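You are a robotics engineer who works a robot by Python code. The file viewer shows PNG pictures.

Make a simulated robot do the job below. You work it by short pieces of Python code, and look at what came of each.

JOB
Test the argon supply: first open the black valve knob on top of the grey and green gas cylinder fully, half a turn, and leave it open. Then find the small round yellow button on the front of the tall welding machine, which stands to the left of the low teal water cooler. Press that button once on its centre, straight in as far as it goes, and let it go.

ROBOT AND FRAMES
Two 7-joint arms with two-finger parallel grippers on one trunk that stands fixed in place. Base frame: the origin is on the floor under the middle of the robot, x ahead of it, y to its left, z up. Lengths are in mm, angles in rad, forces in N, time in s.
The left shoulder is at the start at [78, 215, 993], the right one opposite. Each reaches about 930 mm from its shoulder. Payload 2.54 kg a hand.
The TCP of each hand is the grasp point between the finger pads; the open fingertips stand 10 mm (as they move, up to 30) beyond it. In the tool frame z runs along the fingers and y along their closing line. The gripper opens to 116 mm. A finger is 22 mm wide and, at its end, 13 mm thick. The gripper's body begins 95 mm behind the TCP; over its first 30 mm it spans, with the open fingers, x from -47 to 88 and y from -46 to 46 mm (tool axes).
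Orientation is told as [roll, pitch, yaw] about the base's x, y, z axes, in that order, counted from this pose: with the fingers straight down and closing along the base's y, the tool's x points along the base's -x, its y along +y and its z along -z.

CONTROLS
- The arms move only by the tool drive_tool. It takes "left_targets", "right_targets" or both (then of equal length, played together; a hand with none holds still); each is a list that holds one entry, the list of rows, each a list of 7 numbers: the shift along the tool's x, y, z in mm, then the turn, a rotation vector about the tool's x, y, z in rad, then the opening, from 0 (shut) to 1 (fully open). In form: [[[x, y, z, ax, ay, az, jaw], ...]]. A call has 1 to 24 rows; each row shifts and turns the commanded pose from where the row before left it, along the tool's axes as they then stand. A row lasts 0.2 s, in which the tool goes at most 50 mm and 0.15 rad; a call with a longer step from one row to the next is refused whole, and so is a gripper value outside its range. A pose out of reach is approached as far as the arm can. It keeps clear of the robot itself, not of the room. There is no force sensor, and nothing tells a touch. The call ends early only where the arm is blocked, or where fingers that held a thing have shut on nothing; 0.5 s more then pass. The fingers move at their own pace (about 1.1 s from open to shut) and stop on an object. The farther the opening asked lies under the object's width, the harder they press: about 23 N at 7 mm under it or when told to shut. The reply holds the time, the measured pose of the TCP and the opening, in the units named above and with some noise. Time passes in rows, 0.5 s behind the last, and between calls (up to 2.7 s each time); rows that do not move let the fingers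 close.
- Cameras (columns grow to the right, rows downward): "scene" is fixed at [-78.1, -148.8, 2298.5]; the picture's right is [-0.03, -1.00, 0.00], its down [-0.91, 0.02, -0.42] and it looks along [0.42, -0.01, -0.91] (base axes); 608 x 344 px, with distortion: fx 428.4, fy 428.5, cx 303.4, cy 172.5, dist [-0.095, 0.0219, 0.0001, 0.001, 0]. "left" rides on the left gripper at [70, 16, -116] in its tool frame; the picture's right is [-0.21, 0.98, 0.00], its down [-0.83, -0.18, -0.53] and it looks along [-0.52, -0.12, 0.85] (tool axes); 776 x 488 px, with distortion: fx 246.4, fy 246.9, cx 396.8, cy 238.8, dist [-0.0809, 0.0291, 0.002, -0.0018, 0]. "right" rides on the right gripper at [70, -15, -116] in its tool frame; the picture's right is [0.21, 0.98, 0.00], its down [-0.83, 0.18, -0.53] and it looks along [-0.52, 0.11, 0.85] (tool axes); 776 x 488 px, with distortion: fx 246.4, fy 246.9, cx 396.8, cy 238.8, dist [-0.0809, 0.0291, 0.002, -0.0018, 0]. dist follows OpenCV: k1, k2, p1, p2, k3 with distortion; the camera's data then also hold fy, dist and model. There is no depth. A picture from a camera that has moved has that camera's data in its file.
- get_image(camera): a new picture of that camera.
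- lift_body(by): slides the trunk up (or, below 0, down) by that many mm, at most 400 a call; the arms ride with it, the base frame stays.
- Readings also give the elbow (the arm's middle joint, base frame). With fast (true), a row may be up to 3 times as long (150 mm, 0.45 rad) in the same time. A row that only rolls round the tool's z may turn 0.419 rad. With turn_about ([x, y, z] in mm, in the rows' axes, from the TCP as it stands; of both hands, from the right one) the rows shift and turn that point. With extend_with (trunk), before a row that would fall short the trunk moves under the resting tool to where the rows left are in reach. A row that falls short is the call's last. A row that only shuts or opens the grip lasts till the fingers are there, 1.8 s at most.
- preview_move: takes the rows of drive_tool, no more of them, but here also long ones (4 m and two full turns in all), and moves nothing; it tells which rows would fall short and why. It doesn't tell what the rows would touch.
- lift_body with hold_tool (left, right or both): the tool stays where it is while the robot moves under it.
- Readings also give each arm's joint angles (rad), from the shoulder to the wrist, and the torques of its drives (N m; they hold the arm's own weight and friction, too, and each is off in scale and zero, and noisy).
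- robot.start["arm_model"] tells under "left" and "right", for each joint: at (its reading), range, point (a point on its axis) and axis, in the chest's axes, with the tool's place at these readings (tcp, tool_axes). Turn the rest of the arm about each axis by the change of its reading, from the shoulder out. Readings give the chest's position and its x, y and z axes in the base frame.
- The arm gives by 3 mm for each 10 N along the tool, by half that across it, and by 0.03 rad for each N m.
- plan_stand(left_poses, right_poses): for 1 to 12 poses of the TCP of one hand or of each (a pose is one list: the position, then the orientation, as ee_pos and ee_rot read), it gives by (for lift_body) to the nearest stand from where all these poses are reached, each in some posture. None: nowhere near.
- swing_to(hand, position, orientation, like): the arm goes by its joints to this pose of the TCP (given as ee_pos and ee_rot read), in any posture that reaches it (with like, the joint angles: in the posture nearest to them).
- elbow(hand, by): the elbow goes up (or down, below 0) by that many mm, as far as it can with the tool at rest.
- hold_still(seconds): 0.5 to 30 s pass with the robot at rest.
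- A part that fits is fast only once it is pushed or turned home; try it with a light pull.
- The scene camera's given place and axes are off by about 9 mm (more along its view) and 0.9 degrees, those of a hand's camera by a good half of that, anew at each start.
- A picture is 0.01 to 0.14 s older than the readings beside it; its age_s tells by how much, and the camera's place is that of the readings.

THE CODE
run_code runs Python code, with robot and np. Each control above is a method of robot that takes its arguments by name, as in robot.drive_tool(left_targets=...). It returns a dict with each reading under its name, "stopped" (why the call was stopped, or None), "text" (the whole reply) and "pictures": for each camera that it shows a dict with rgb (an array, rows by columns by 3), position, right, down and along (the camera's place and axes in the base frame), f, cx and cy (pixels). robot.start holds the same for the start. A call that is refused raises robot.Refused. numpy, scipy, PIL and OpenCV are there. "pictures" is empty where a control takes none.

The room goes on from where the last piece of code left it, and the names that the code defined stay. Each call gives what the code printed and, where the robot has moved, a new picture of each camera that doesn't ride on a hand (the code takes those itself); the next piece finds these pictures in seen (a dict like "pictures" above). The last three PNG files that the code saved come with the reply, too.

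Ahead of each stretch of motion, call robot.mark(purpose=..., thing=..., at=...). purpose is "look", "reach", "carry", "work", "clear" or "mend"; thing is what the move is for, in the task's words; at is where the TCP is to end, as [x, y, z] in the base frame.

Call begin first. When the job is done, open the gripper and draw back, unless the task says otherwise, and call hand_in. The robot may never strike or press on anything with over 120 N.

Request:
begin()

```text
The code runs in /workdir/runs/start0.
time_s: 0.0
left_ee_pos: [454.6, 158.2, 1243.3]
left_ee_rot: [0.0, 0.002, 0.001]
left_grip_width: 115.9
left_joint angles: [2.864, 0.258, -2.424, 1.047, -0.414, 2.011, -2.655]
left_joint torques: [9.34, -0.54, 2.89, -9.23, -0.01, 0.0, 0.06]
left_elbow: [188.2, 289.8, 1316.1]
right_ee_pos: [405.7, -260.2, 1169.6]
right_ee_rot: [0.001, 0.001, 0.0]
right_grip_width: 116.4
right_joint angles: [-0.168, 2.471, 0.778, 1.517, -0.632, 1.932, -2.557]
right_joint torques: [6.6, 6.35, 4.94, -8.29, 0.02, 0.0, -0.04]
right_elbow: [141.1, -422.4, 1272.3]
trunk travel left (down, up): [-229.0, 60.0]
chest position: [47.7, -0.4, 993.7]
chest axes: [[1.0, -0.0002, 0.0], [0.0002, 1.0, 0.0], [0.0, 0.0, 1.0]]
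at 0 s; pictures: scene
```

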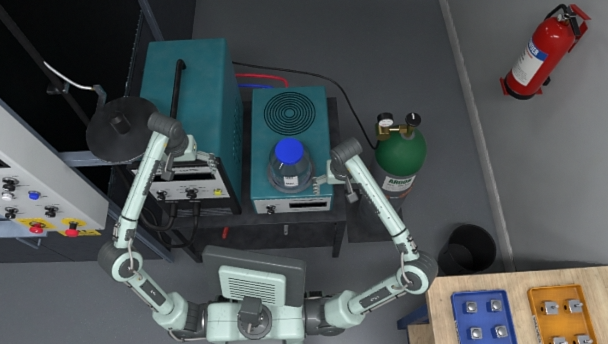

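```python
from PIL import Image
import cv2, json
print(robot.start.keys())
print(robot.start['text'])
print(robot.start['arm_model'])
sc=robot.start['pictures']['scene']
print({k:v for k,v in sc.items() if k!='rgb'})
Image.fromarray(sc['rgb']).resize((1824,1032),Image.BICUBIC).save('scene.png')
L0=robot.get_image(camera='left')['pictures']['left']
R0=robot.get_image(camera='right')['pictures']['right']
print({k:v for k,v in L0.items() if k!='rgb'})
print({k:v for k,v in R0.items() if k!='rgb'})
Image.fromarray(L0['rgb']).resize((1552,976),Image.BICUBIC).save('l.png')
Image.fromarray(R0['rgb']).resize((1552,976),Image.BICUBIC).save('r.png')
```

```text
dict_keys(['stopped', 'text', 'time_s', 'left_ee_pos', 'left_ee_rot', 'left_grip_width', 'left_joint angles', 'left_joint torques', 'left_elbow', 'right_ee_pos', 'right_ee_rot', 'right_grip_width', 'right_joint angles', 'right_joint torques', 'right_elbow', 'trunk travel left (down, up)', 'chest position', 'chest axes', 'pictures', 'arm_model'])
time_s: 0.0
left_ee_pos: [454.6, 158.2, 1243.3]
left_ee_rot: [0.0, 0.002, 0.001]
left_grip_width: 115.9
left_joint angles: [2.864, 0.258, -2.424, 1.047, -0.414, 2.011, -2.655]
left_joint torques: [9.34, -0.54, 2.89, -9.23, -0.01, 0.0, 0.06]
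left_elbow: [188.2, 289.8, 1316.1]
right_ee_pos: [405.7, -260.2, 1169.6]
right_ee_rot: [0.001, 0.001, 0.0]
right_grip_width: 116.4
right_joint angles: [-0.168, 2.471, 0.778, 1.517, -0.632, 1.932, -2.557]
right_joint torques: [6.6, 6.35, 4.94, -8.29, 0.02, 0.0, -0.04]
right_elbow: [141.1, -422.4, 1272.3]
trunk travel left (down, up): [-229.0, 60.0]
chest position: [47.7, -0.4, 993.7]
chest axes: [[1.0, -0.0002, 0.0], [0.0002, 1.0, 0.0], [0.0, 0.0, 1.0]]
{'left': {'at': [2.86461, 0.25761, -2.42409, 1.04772, -0.41382, 2.00992, -2.65395], 'range': [[-1.15192, 2.96706], [-0.40143, 2.56563], [-2.56563, 2.56563], [0.03491, 2.51327], [-2.86234, 2.86234], [-2.00713, 2.00713], [-3.00197, 3.00197]], 'point': [[30.0, 150.6, 0.0], [30.0, 215.0, 0.0], [57.8, 241.7, 97.7], [138.0, 291.4, 324.7], [221.9, 256.1, 387.5], [406.7, 158.2, 485.9], [406.8, 158.2, 430.9]], 'axis': [[0.0, -1.0, 0.0], [-0.9619, 0.0, 0.2735], [-0.2645, -0.2547, -0.9301], [0.5799, 0.7286, -0.3644], [-0.7996, 0.4235, -0.4257], [0.4683, 0.8836, -0.0006], [-0.0002, 0.0008, 1.0]], 'slides': [False, False, False, False, False, False, False], 'tcp': [406.8, 158.0, 250.9], 'tool_axes': [[-1.0, -0.0002, -0.0002], [-0.0002, 1.0, -0.0008], [0.0002, -0.0008, -1.0]]}, 'right': {'at': [-0.16685, 2.47139, 0.77929, 1.51617, -0.63198, 1.93243, -2.55673], 'range': [[-1.15192, 2.96706], [-0.40143, 2.56563], [-2.56563, 2.56563], [0.03491, 2.51327], [-2.86234, 2.86234], [-2.00713, 2.00713], [-3.00197, 3.00197]], 'point': [[30.0, -150.6, 0.0], [30.0, -215.0, 0.0], [43.7, -280.2, 81.1], [91.0, -421.4, 276.7], [177.7, -378.2, 330.3], [358.0, -258.9, 412.2], [358.0, -258.9, 357.2]], 'axis': [[0.0, -1.0, 0.0], [-0.9861, 0.0, 0.1661], [0.1302, -0.6211, 0.7729], [-0.6196, 0.5576, 0.5524], [0.78, 0.5161, 0.354], [-0.5518, 0.834, -0.0001], [0.0001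, 0.0, -1.0]], 'slides': [False, False, False, False, False, False, False], 'tcp': [358.0, -258.9, 177.2], 'tool_axes': [[-1.0, 0.0003, -0.0001], [0.0003, 1.0, 0.0], [0.0001, 0.0, -1.0]]}}
{'position': array([ -78.1, -148.8, 2298.5]), 'right': array([-0.0269, -0.9996,  0.    ]), 'down': array([-0.9058,  0.0244, -0.4231]), 'along': array([ 0.4229, -0.0114, -0.9061]), 'f': 428.4, 'cx': 303.4, 'cy': 172.5, 'fy': 428.5, 'dist': array([-0.095 ,  0.0219,  0.0001,  0.001 ,  0.    ]), 'model': 'radial', 'age_s': 0.046}
{'position': array([ 386.3,  173.6, 1359.8]), 'right': array([ 2.147e-01,  9.767e-01, -8.000e-04]), 'down': array([ 0.8266, -0.1813,  0.5327]), 'along': array([ 0.5201, -0.115 , -0.8463]), 'f': 246.4, 'cx': 396.8, 'cy': 238.8, 'fy': 246.9, 'dist': array([-0.0809,  0.0291,  0.002 , -0.0018,  0.    ]), 'model': 'radial', 'age_s': 0.047}
{'position': array([ 335.7, -273.8, 1285.4]), 'right': array([-2.143e-01,  9.768e-01, -1.000e-04]), 'down': array([0.8261, 0.1812, 0.5336]), 'along': array([ 0.5212,  0.1142, -0.8458]), 'f': 246.4, 'cx': 396.8, 'cy': 238.8, 'fy': 246.9, 'dist': array([-0.0809,  0.0291,  0.002 , -0.0018,  0.    ]), 'model': 'radial', 'age_s': 0.042}
at 0 s; pictures: scene.png, l.png, r.png
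```

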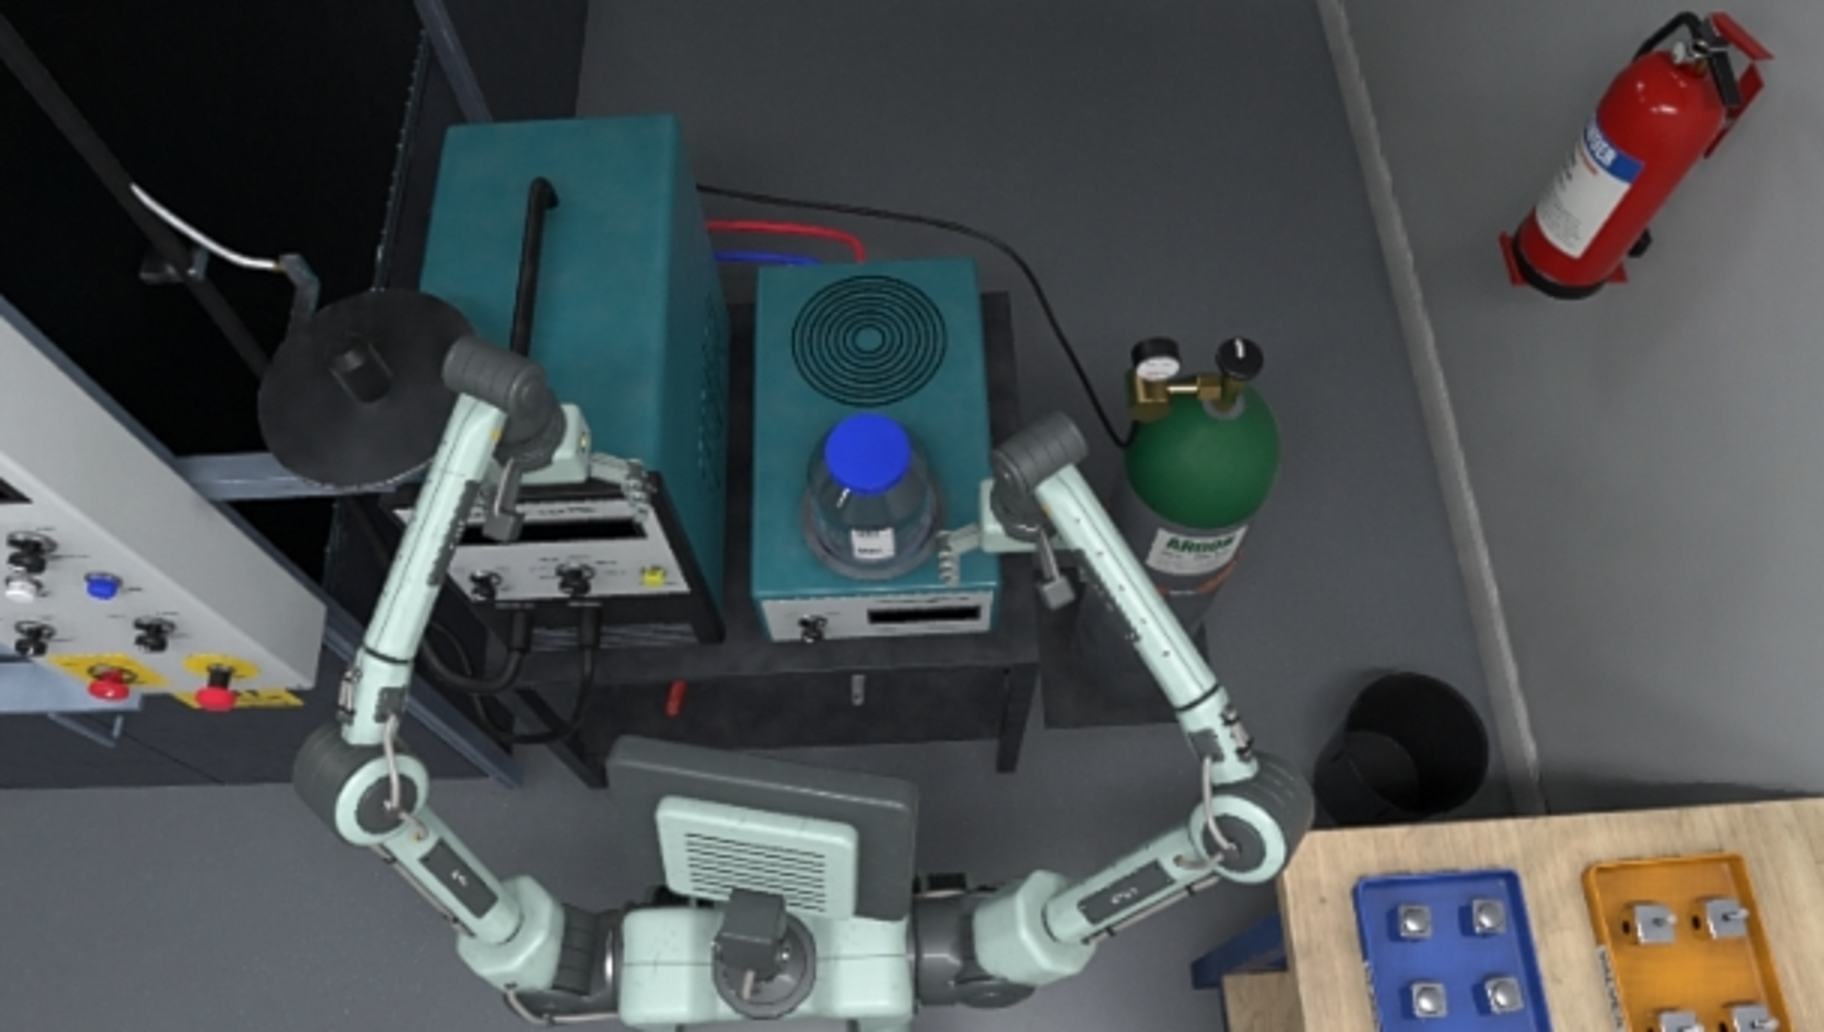

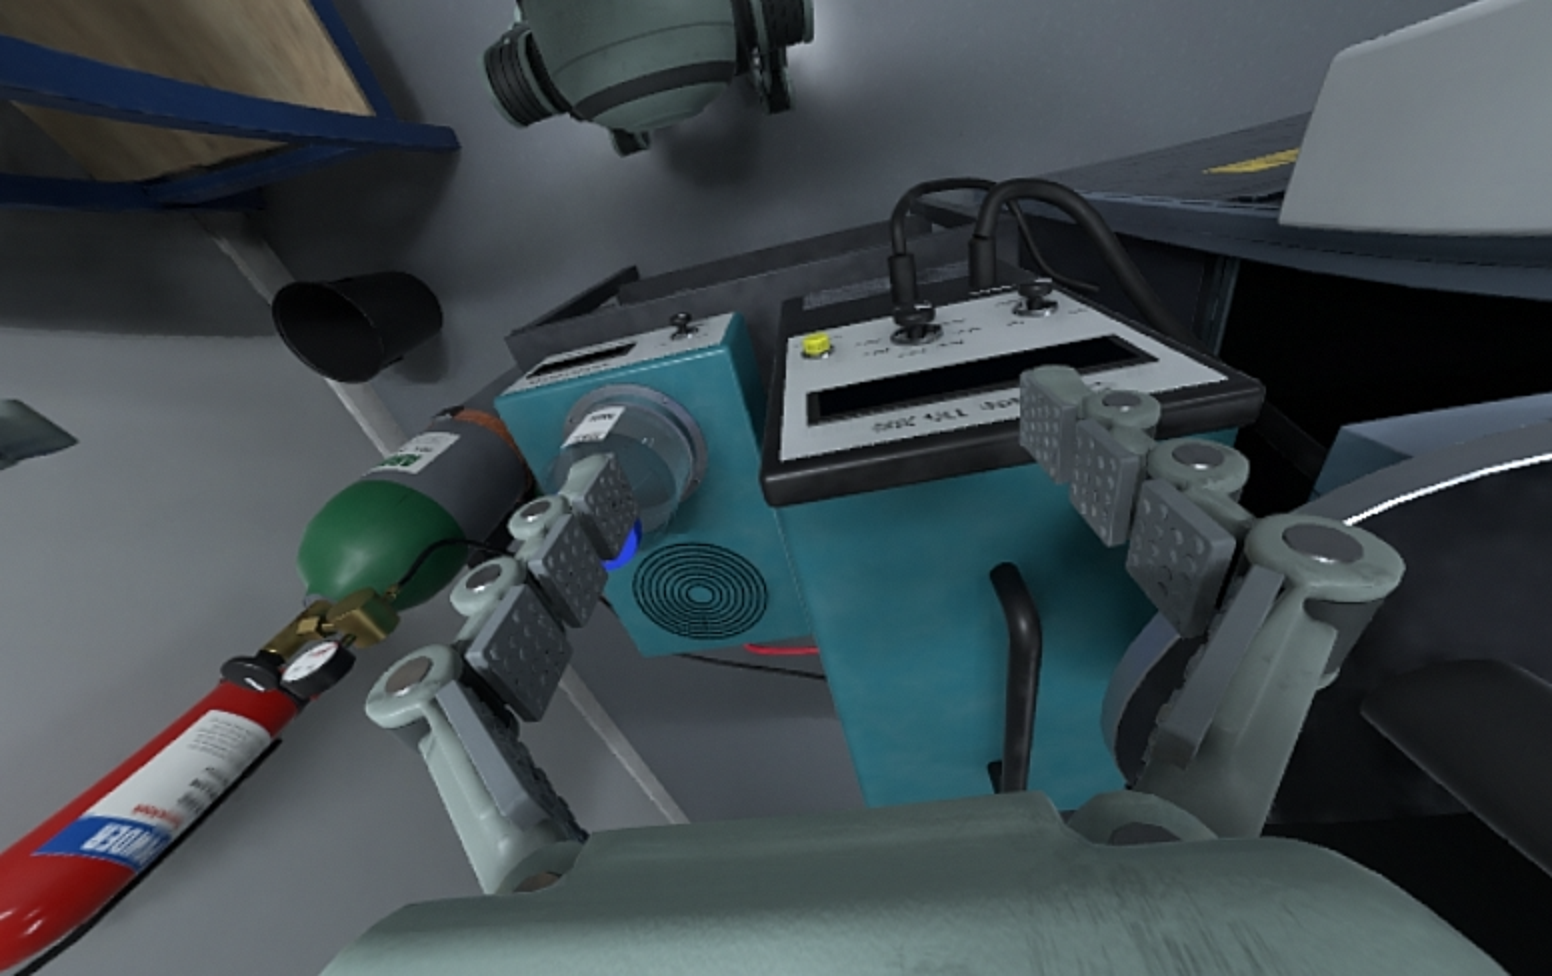

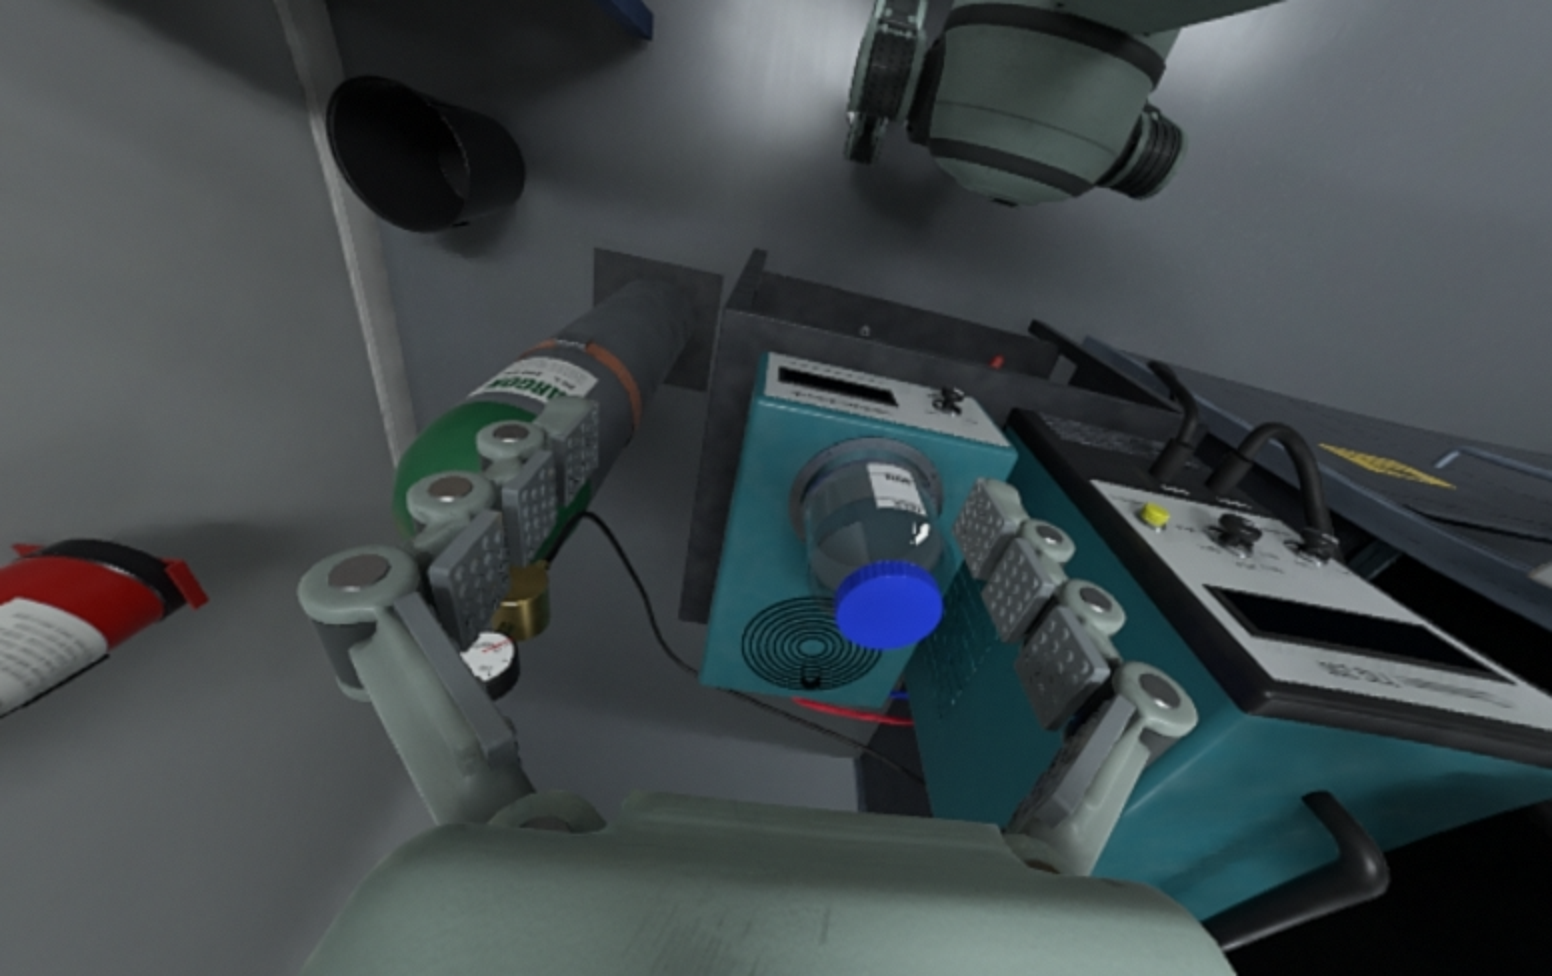

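```python
from scipy.spatial.transform import Rotation as Rot
from PIL import ImageDraw
np.set_printoptions(precision=3,suppress=True)
def KK(p): return np.array([[p['f'],0,p['cx']],[0,p['fy'],p['cy']],[0,0,1.]])
def camR(p):
    M=np.array([p['right'],p['down'],p['along']]).T
    u,s,vt=np.linalg.svd(M); return u@vt
def ray(p,uv):
    n=cv2.undistortPointsIter(np.array([[uv]],float),KK(p),np.array(p['dist'],float),None,None,(cv2.TERM_CRITERIA_COUNT|cv2.TERM_CRITERIA_EPS,100,1e-10))[0,0]
    d=camR(p)@np.array([n[0],n[1],1.]); return np.array(p['position'],float),d/np.linalg.norm(d)
def proj(p,X):
    X=np.atleast_2d(np.array(X,float)); c=(X-p['position'])@camR(p)
    return cv2.projectPoints(c,np.zeros(3),np.zeros(3),KK(p),np.array(p['dist'],float))[0][:,0]
def tri(*obs):
    A=np.zeros((3,3));b=np.zeros(3);rs=[ray(p,uv) for p,uv in obs]
    for o,d in rs:
        M=np.eye(3)-np.outer(d,d);A+=M;b+=M@o
    X=np.linalg.solve(A,b)
    return X,[round(float(np.linalg.norm(np.cross(X-o,d))),1) for o,d in rs]
def crop(p,c,h,s=10,w=None,pts=None,gamma=1):
    w=w or h
    x0,y0=int(c[0]-w),int(c[1]-h)
    rgb=p['rgb']
    if gamma!=1: rgb=(255*(rgb/255.)**gamma).astype(np.uint8)
    im=Image.fromarray(rgb).crop((x0,y0,x0+2*w,y0+2*h)).resize((2*w*s,2*h*s),Image.BICUBIC)
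    d=ImageDraw.Draw(im)
    st=10 if h<=60 else 20
    for x in range((x0//st+1)*st,x0+2*w,st):
        X=(x-x0+.5)*s; d.line([(X,0),(X,8)],fill='yellow'); d.text((X+2,8),str(x),fill='yellow')
    for y in range((y0//st+1)*st,y0+2*h,st):
        Y=(y-y0+.5)*s; d.line([(0,Y),(8,Y)],fill='yellow'); d.text((10,Y-4),str(y),fill='yellow')
    if pts is not None:
        for u,v in pts:
            X=(u-x0+.5)*s;Y=(v-y0+.5)*s; d.ellipse([X-1.5,Y-1.5,X+1.5,Y+1.5],fill='red')
    return im
def hcat(ims,name):
    W=sum(i.width for i in ims);H=max(i.height for i in ims);o=Image.new('RGB',(W,H));x=0
    for i in ims:o.paste(i,(x,0));x+=i.width
    o.save(name)
S0=sc
hcat([crop(S0,(402,128),35,11),crop(L0,(150,320),45,9)],'a.png')
hcat([crop(S0,(217,192),20,14),crop(L0,(408,173),20,14),crop(R0,(577,258),20,14)],'b.png')
```

```text
at 0 s; pictures: a.png, b.png
```

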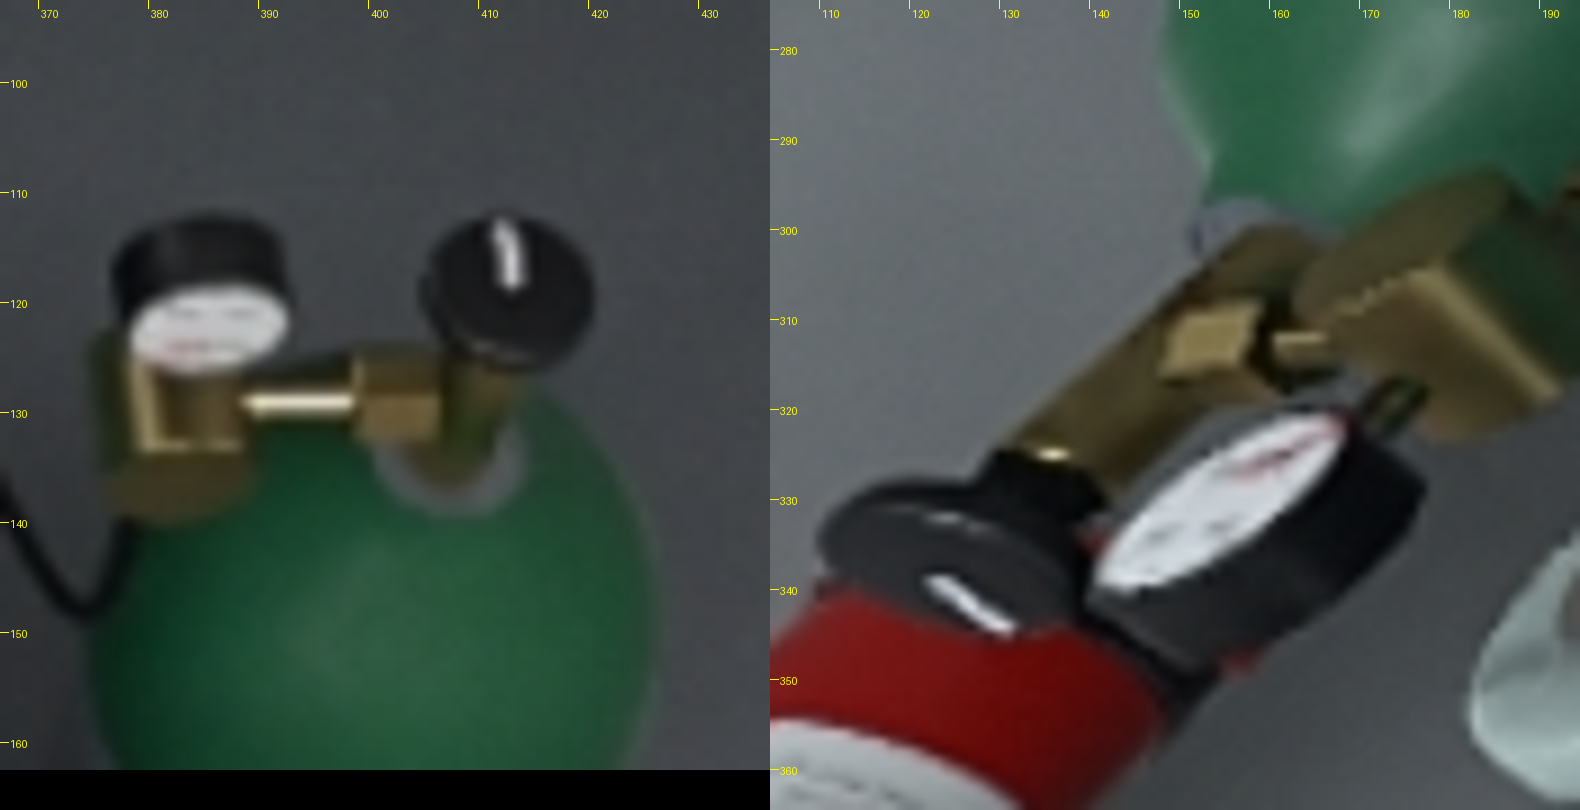

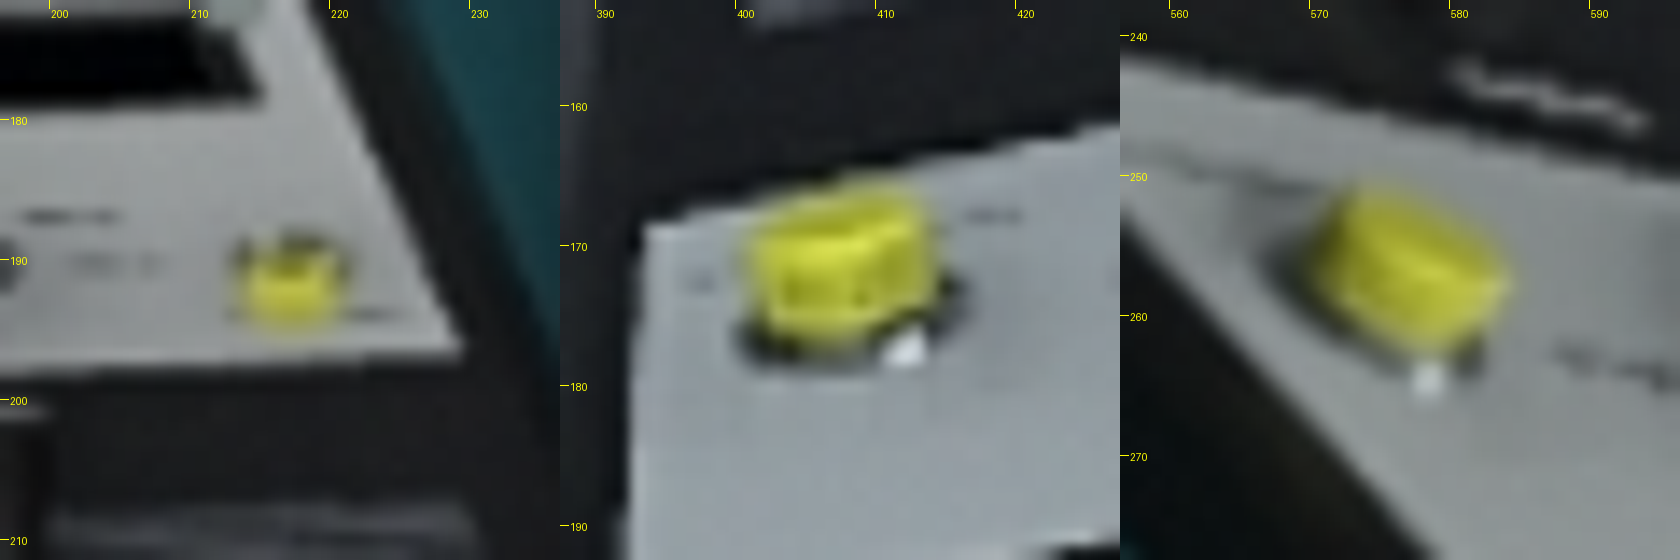

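```python
print('knob centre',tri((S0,(413,118.5)),(L0,(122.3,339))))
print('mark end',tri((S0,(412,112.7)),(L0,(131.5,344.7))))
print('gauge face',tri((S0,(385.5,122.3)),(L0,(154.5,330.5)),(R0,(244.5,328))))
print('button',tri((S0,(217.5,193.5)),(L0,(407.3,168.3)),(R0,(578.3,255))))
print('panel BR',tri((S0,(229.5,196.5)),(L0,(393.5,168.7)),(R0,(545,240))))
print('panel TR',tri((S0,(215.5,165.5)),(L0,(390,230)),(R0,(638,338.5))))
print('cap',tri((S0,(289,150.5)),(R0,(444.5,305))))
hcat([crop(S0,(185,185),40,8,w=65)],'a.png')
hcat([crop(L0,(505,195),70,5,w=140)],'b.png')
hcat([crop(R0,(640,295),90,5,w=136)],'c.png')
```

```text
knob centre (array([ 722.541, -556.974, 1019.131]), [3.2, 3.2])
mark end (array([ 747.481, -557.154, 1017.831]), [3.1, 3.1])
gauge face (array([ 707.038, -449.76 , 1029.088]), [9.1, 3.0, 7.5])
button (array([525.028, 154.906, 881.134]), [18.1, 8.8, 14.6])
panel BR (array([540.35 , 123.517, 810.521]), [17.8, 8.2, 14.7])
panel TR (array([ 539.934,  122.458, 1077.122]), [15.4, 8.2, 10.3])
cap (array([ 622.798, -122.261,  991.683]), [6.9, 6.9])
at 0 s; pictures: a.png, b.png, c.png
```

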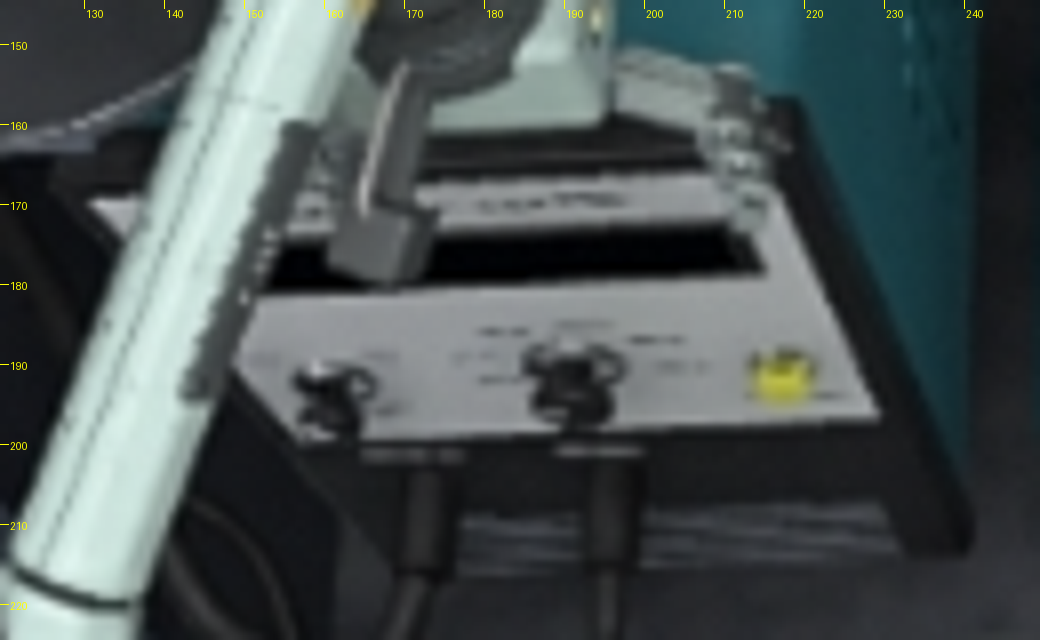

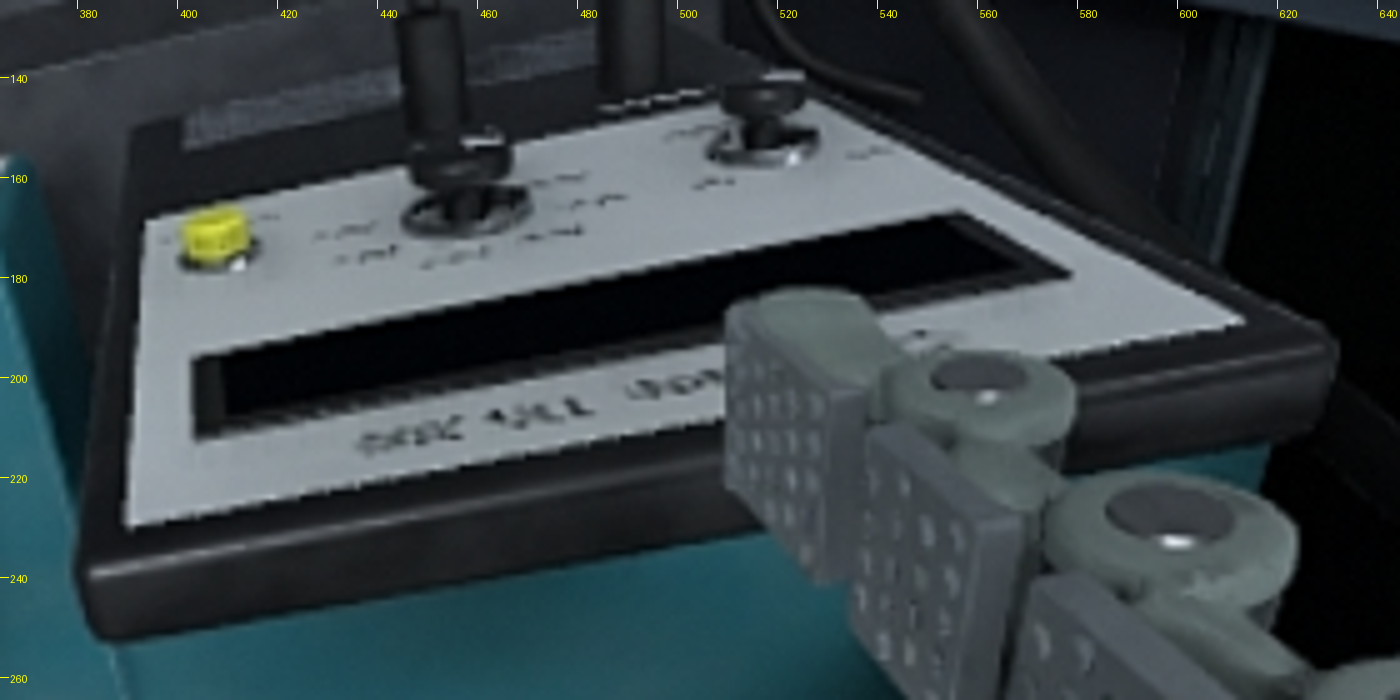

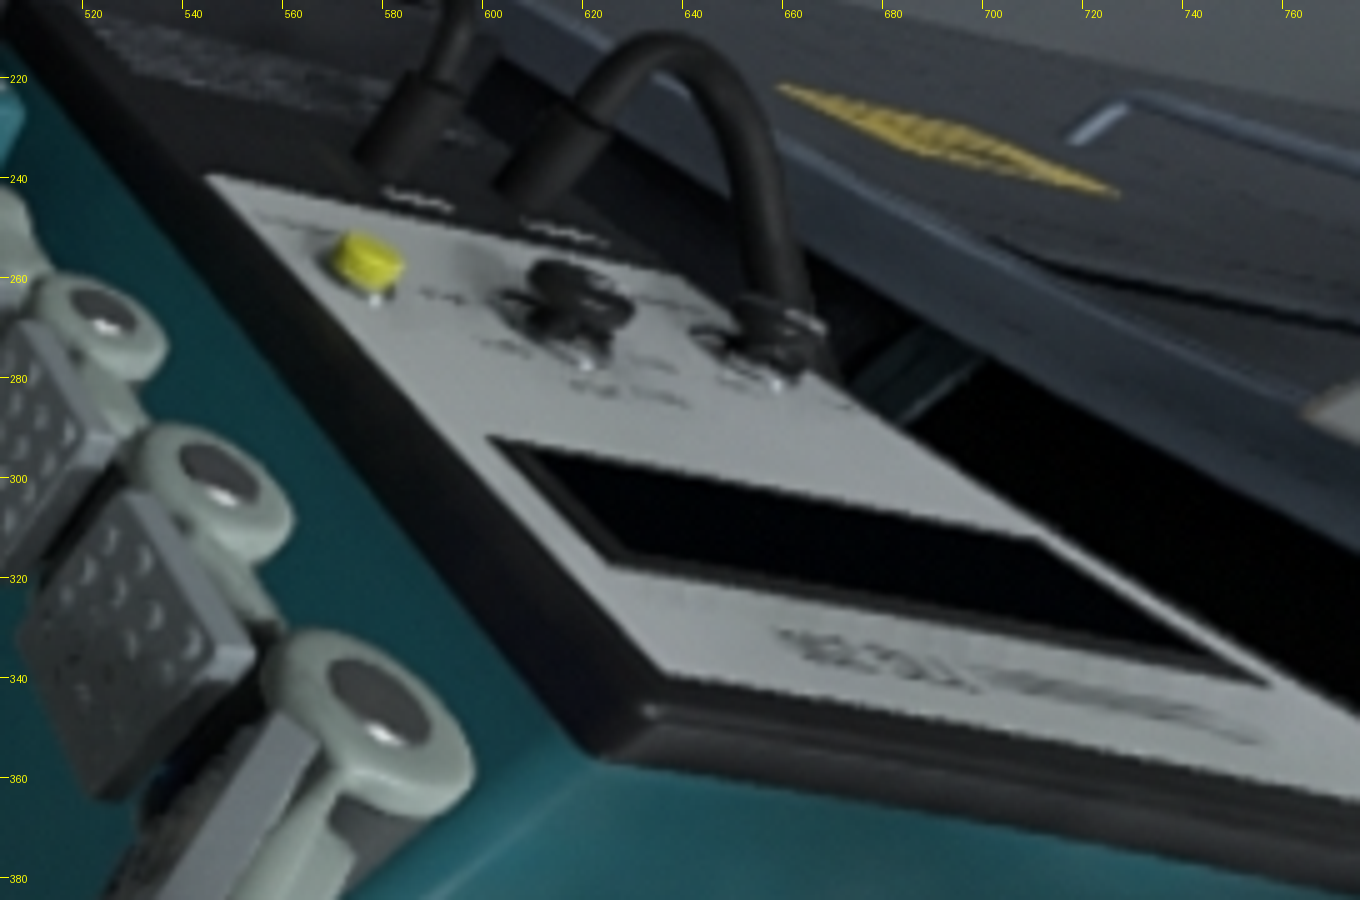

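```python
hcat([crop(S0,(310,160),90,6,w=100,gamma=.7)],'a.png')
hcat([crop(L0,(315,235),110,5,w=100,gamma=.7)],'b.png')
hcat([crop(R0,(410,240),125,4,w=130,gamma=.7)],'c.png')
for pitch in [0,-.2,-.35,-.5,-.7]:
    try: print(pitch,robot.plan_stand(right_poses=[[722,-557,1010,0,pitch,-0.49]])['text'])
    except Exception as e: print(e)
```

```text
0 by: None
-0.2 by: None
-0.35 by: None
-0.5 by: 0.0
-0.7 by: 0.0
at 0 s; pictures: scene, a.png, b.png, c.png
```

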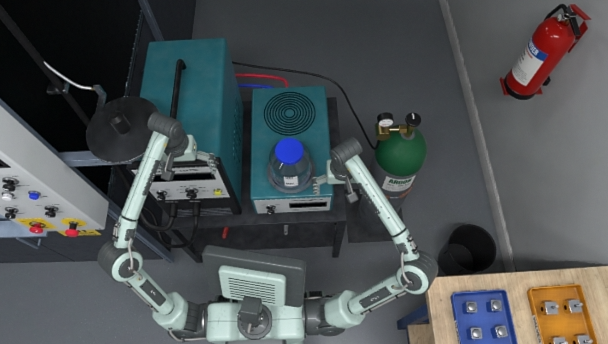

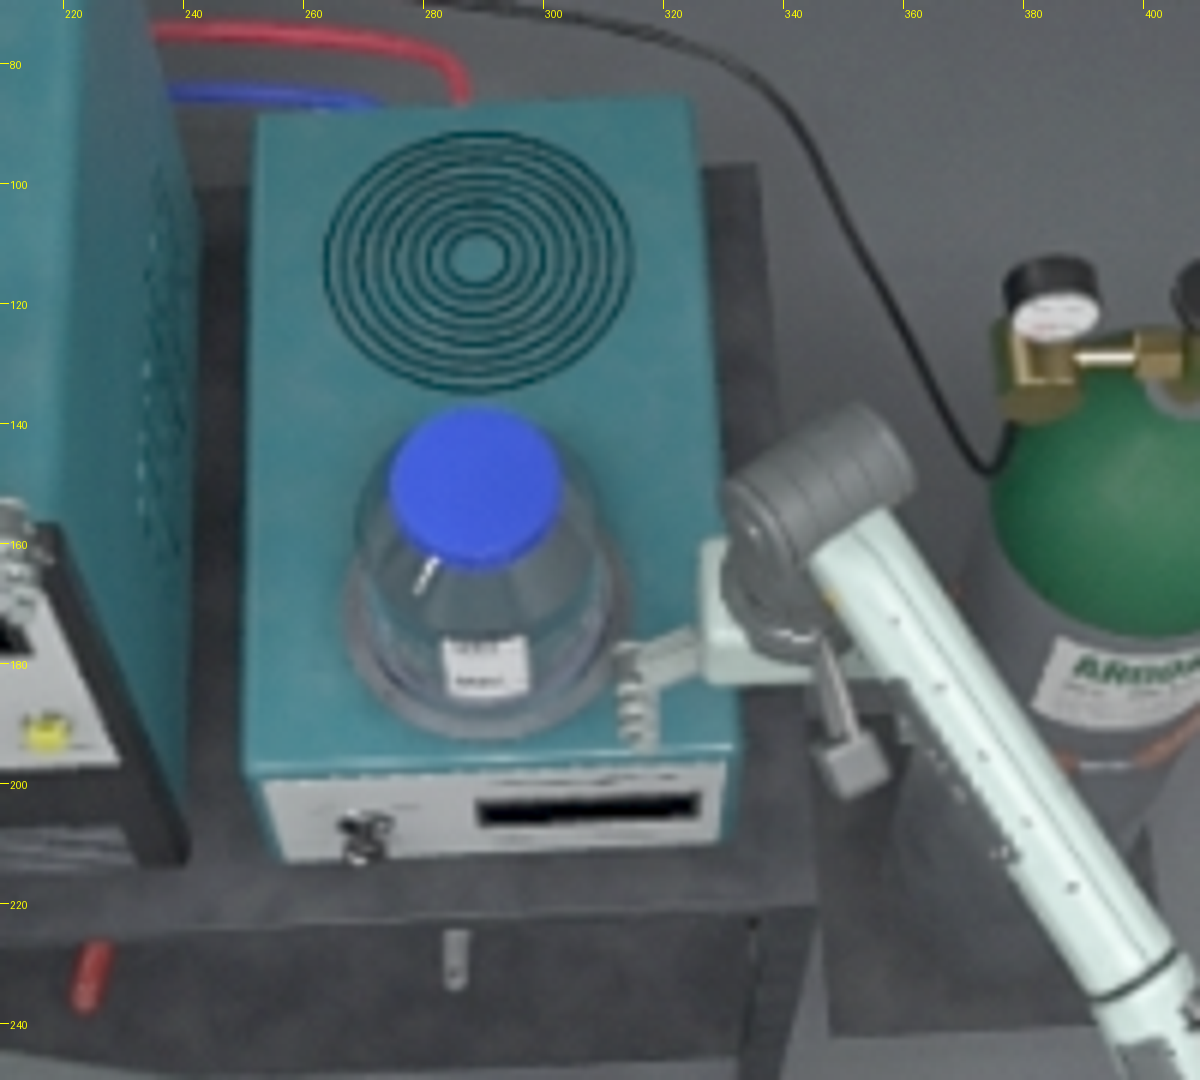

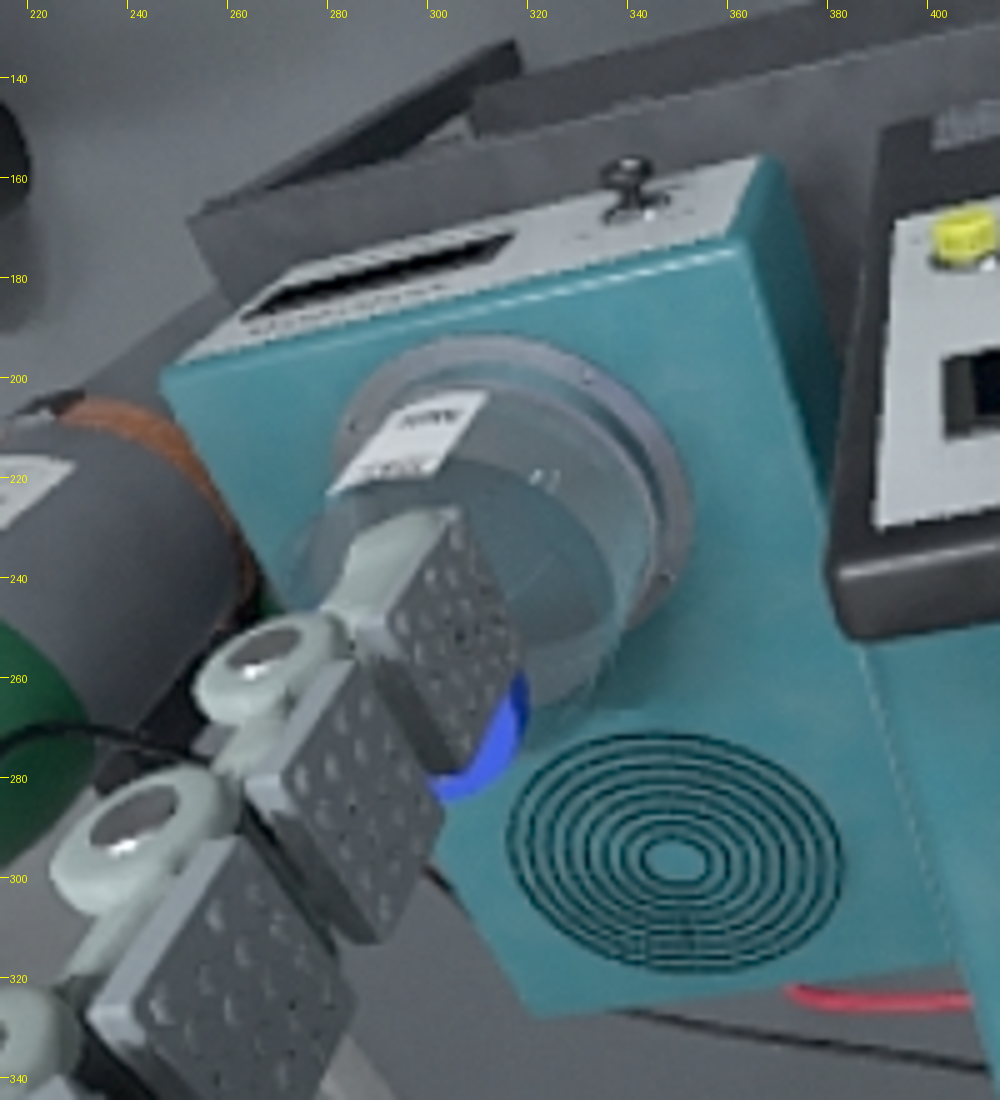

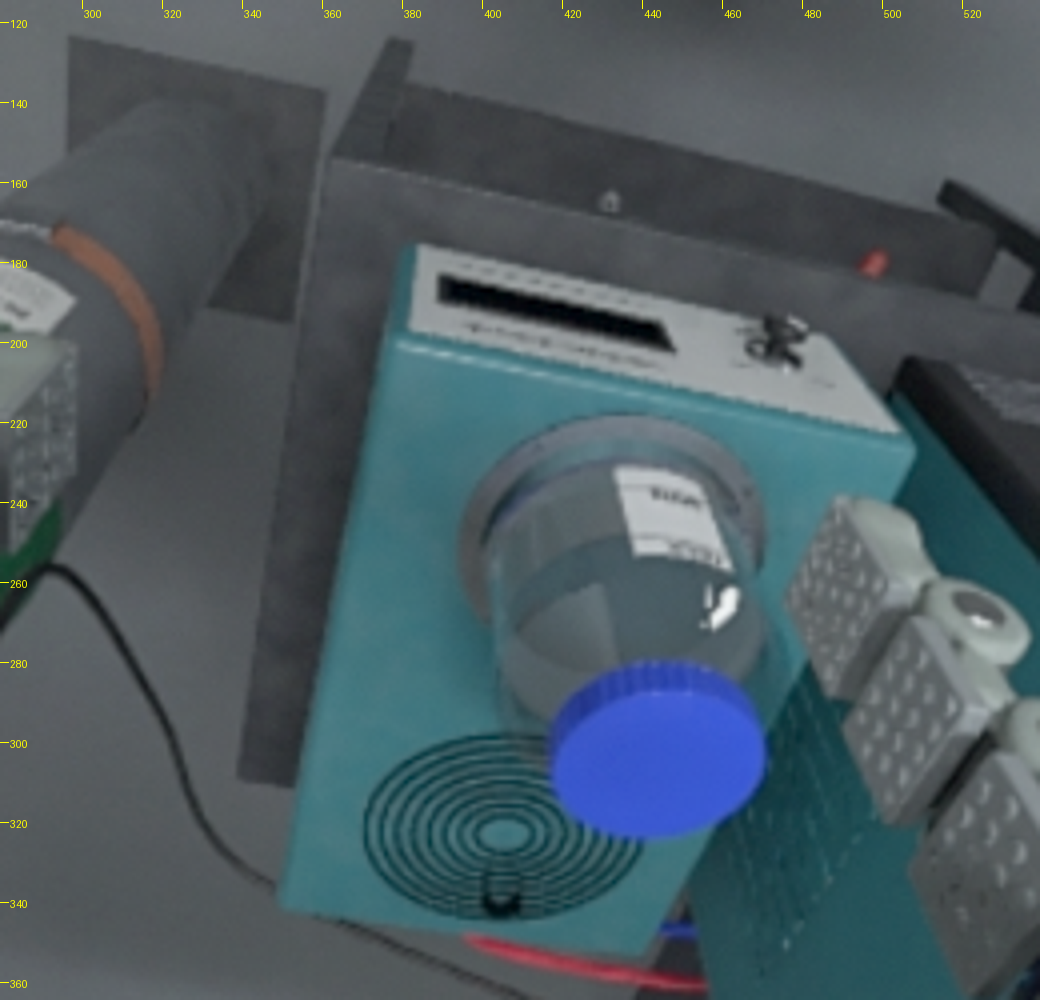

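```python
from scipy.optimize import least_squares
views={'S0':('scene',S0),'L0':('left',L0),'R0':('right',R0)}
obs={
'knob':{'S0':(413,118.5),'L0':(122.3,339)},
'mark':{'S0':(412,112.7),'L0':(131.5,344.7)},
'gauge':{'S0':(385.5,122.3),'L0':(154.5,330.5)},
'button':{'S0':(217.5,193.5),'L0':(407.3,168.3),'R0':(578.3,255)},
'pBR':{'S0':(229.5,196.5),'L0':(393.5,168.7),'R0':(544.5,239.3)},
'pTR':{'L0':(389.7,230),'R0':(636.3,338.7)},
'pBL':{'S0':(156.5,199.5),'R0':(640,259.5)},
'pTL':{'S0':(130,169.5),'L0':(613.7,188.7)},
'dBR':{'S0':(215.3,178.6),'L0':(402.8,196),'R0':(600.3,291.5)},
'dTR':{'L0':(403.3,212.5),'R0':(625.3,317.3)},
'dTL':{'L0':(579.5,179.3),'R0':(758.5,342)},
'dBL':{'L0':(557,166.3),'R0':(711.5,312.3)},
'fan':{'S0':(289.2,112.5),'L0':(350,296.7),'R0':(405.5,323)},
'cTL':{'S0':(253,199.5),'L0':(360,171.5),'R0':(504.5,222.7)},
'cTR':{'S0':(330.6,196.4),'L0':(249.7,197),'R0':(381.5,197)},
'cBR':{'S0':(329.3,209.7),'R0':(383.7,175.5)},
'cBL':{'S0':(257,213.3),'L0':(366.3,155.7)},
'tabFR':{'S0':(345.5,220.3),'L0':(252,168),'R0':(361.5,153.5)},
'tabBR':{'S0':(335.5,96.7),'R0':(338.7,308.8)},
'plate':{'S0':(347.8,242.3),'R0':(361,137.3)},
'cap':{'S0':(288.8,149.8),'R0':(444.5,305.5)},
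'label':{'S0':(385.7,175.7),'L0':(199.5,235.5)},
}
del obs['label']
mount={c:np.zeros(6) for c in ['scene','left','right']}
def corr(p,m):
    R=camR(p); q=dict(p); q['position']=p['position']+R@m[:3]
    R2=R@Rot.from_rotvec(m[3:]).as_matrix(); q['right'],q['down'],q['along']=R2.T
    return q
def BA(extra=None,verbose=True):
    names=list(obs); X0=np.array([tri(*[(views[v][1],uv) for v,uv in obs[n].items()])[0] for n in names])
    cams=['scene','left','right']; vn=[v for v in views if views[v][0]!='scene']
    n0=18+6*len(vn)
    def unpack(x):
        m={c:x[6*i:6*i+6] for i,c in enumerate(cams)}
        dv={v:x[18+6*i:24+6*i] for i,v in enumerate(vn)}
        P={n:x[n0+3*i:n0+3*i+3] for i,n in enumerate(names)}
        return m,dv,P
    def f(x):
        m,dv,P=unpack(x); r=[]
        for v,(c,p) in views.items():
            q=corr(p,m[c]+dv.get(v,0)); ns=[n for n in names if v in obs[n]]
            if ns: r+=list(((proj(q,[P[n] for n in ns])-np.array([obs[n][v] for n in ns]))/0.6).ravel())
        r+=list(m['scene']/np.array([6,6,10,.01,.01,.01]))
        for c in ['left','right']: r+=list(m[c]/np.array([3,3,4,.006,.006,.006]))
        for v in vn: r+=list(dv[v]/np.array([.6,.6,.6,.002,.002,.002]))
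        if extra: r+=list(extra(m,P))
        return np.array(r)
    x0=np.r_[np.zeros(n0),X0.ravel()]
    s=least_squares(f,x0,x_scale='jac',loss='soft_l1',f_scale=2)
    m,dv,P=unpack(s.x); C=np.sqrt(np.diag(np.linalg.inv(s.jac.T@s.jac))); ms,_,Ps=unpack(C)
    if verbose:
        print('cost',s.cost)
        for c in cams: print(c,m[c],ms[c])
        for n in names: print(n,P[n].round(1),Ps[n].round(1),{v:round(float(np.linalg.norm(proj(corr(views[v][1],m[views[v][0]]+dv.get(v,0)),P[n])[0]-uv)),1) for v,uv in obs[n].items()})
    return m,P
def extra(m,P):
    return [(P['pTR'][2]-P['pTL'][2])/1,(P['pBR'][2]-P['pBL'][2])/1,(P['dTR'][2]-P['dTL'][2]),(P['cTL'][2]-P['cTR'][2]),(P['pTR'][0]-P['pBR'][0])/1,(P['pTR'][1]-P['pBR'][1])/1,(P['plate'][2]-5)/5]
mount,P=BA(extra)
```

```text
cost 9.891114854494601
scene [-2.461 -5.378 -7.107  0.008 -0.006  0.016] [5.101 5.033 8.422 0.004 0.004 0.004]
left [-1.435  1.134  3.436 -0.009 -0.003 -0.003] [2.787 2.472 3.328 0.004 0.004 0.004]
right [ 1.75  -1.983 -1.755 -0.001  0.008 -0.004] [2.799 2.569 3.206 0.004 0.004 0.004]
knob [ 725.9 -548.4 1031. ] [5.4 5.8 5.9] {'S0': 0.0, 'L0': 0.0}
mark [ 750.7 -549.  1029.7] [5.5 5.9 5.9] {'S0': 0.1, 'L0': 0.0}
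gauge [ 712.9 -448.5 1033.3] [5.  5.1 5.6] {'S0': 0.1, 'L0': 0.1}
button [529.1 158.7 892.6] [3.6 3.4 5.2] {'S0': 0.5, 'L0': 0.4, 'R0': 0.5}
pBR [544.4 126.9 822.2] [3.5 3.1 5.7] {'S0': 0.3, 'L0': 0.3, 'R0': 0.1}
pTR [ 544.8  126.7 1083.9] [3.3 3.  3.8] {'L0': 0.3, 'R0': 0.1}
pBL [542.2 405.5 822.3] [4.3 5.2 5.8] {'S0': 0.3, 'R0': 0.2}
pTL [ 544.5  407.3 1083.8] [3.8 4.9 3.9] {'S0': 0.5, 'L0': 0.2}
dBR [543.4 145.9 987.1] [3.4 3.2 4.4] {'S0': 0.3, 'L0': 0.2, 'R0': 0.2}
dTR [ 543.8  145.5 1044.1] [3.4 3.1 4.2] {'L0': 0.1, 'R0': 0.1}
dTL [ 543.6  390.1 1044. ] [3.9 4.8 4.4] {'L0': 0.1, 'R0': 0.1}
dBL [542.8 390.1 987.6] [3.9 5.  5. ] {'L0': 0.2, 'R0': 0.2}
fan [ 931.4 -106.2  788.3] [7.  4.  7.4] {'S0': 0.2, 'L0': 0.2, 'R0': 0.1}
cTL [546.2  43.3 776.4] [3.9 3.3 6.4] {'S0': 0.3, 'L0': 0.3, 'R0': 0.5}
cTR [ 546.7 -256.3  776.5] [4.  3.5 6.5] {'S0': 0.1, 'L0': 0.2, 'R0': 0.2}
cBR [ 542.  -257.5  641.9] [11.7  3.8 33.1] {'S0': 0.2, 'R0': 0.1}
cBL [545.   43.  629.9] [ 5.2  3.8 13. ] {'S0': 0.3, 'L0': 0.2}
tabFR [ 506.6 -326.7  602.2] [4.4 4.4 9.9] {'S0': 0.5, 'L0': 0.4, 'R0': 0.4}
tabBR [1142.5 -328.6  591.2] [14.2  5.6 15. ] {'S0': 0.0, 'R0': 0.0}
plate [ 582.3 -390.1    5.1] [6.2 5.6 5. ] {'S0': 0.1, 'R0': 0.1}
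cap [ 654.8 -105.7  965.1] [5.5 3.6 6.3] {'S0': 0.2, 'R0': 0.1}
at 0 s; pictures: none, as the robot has not moved
```

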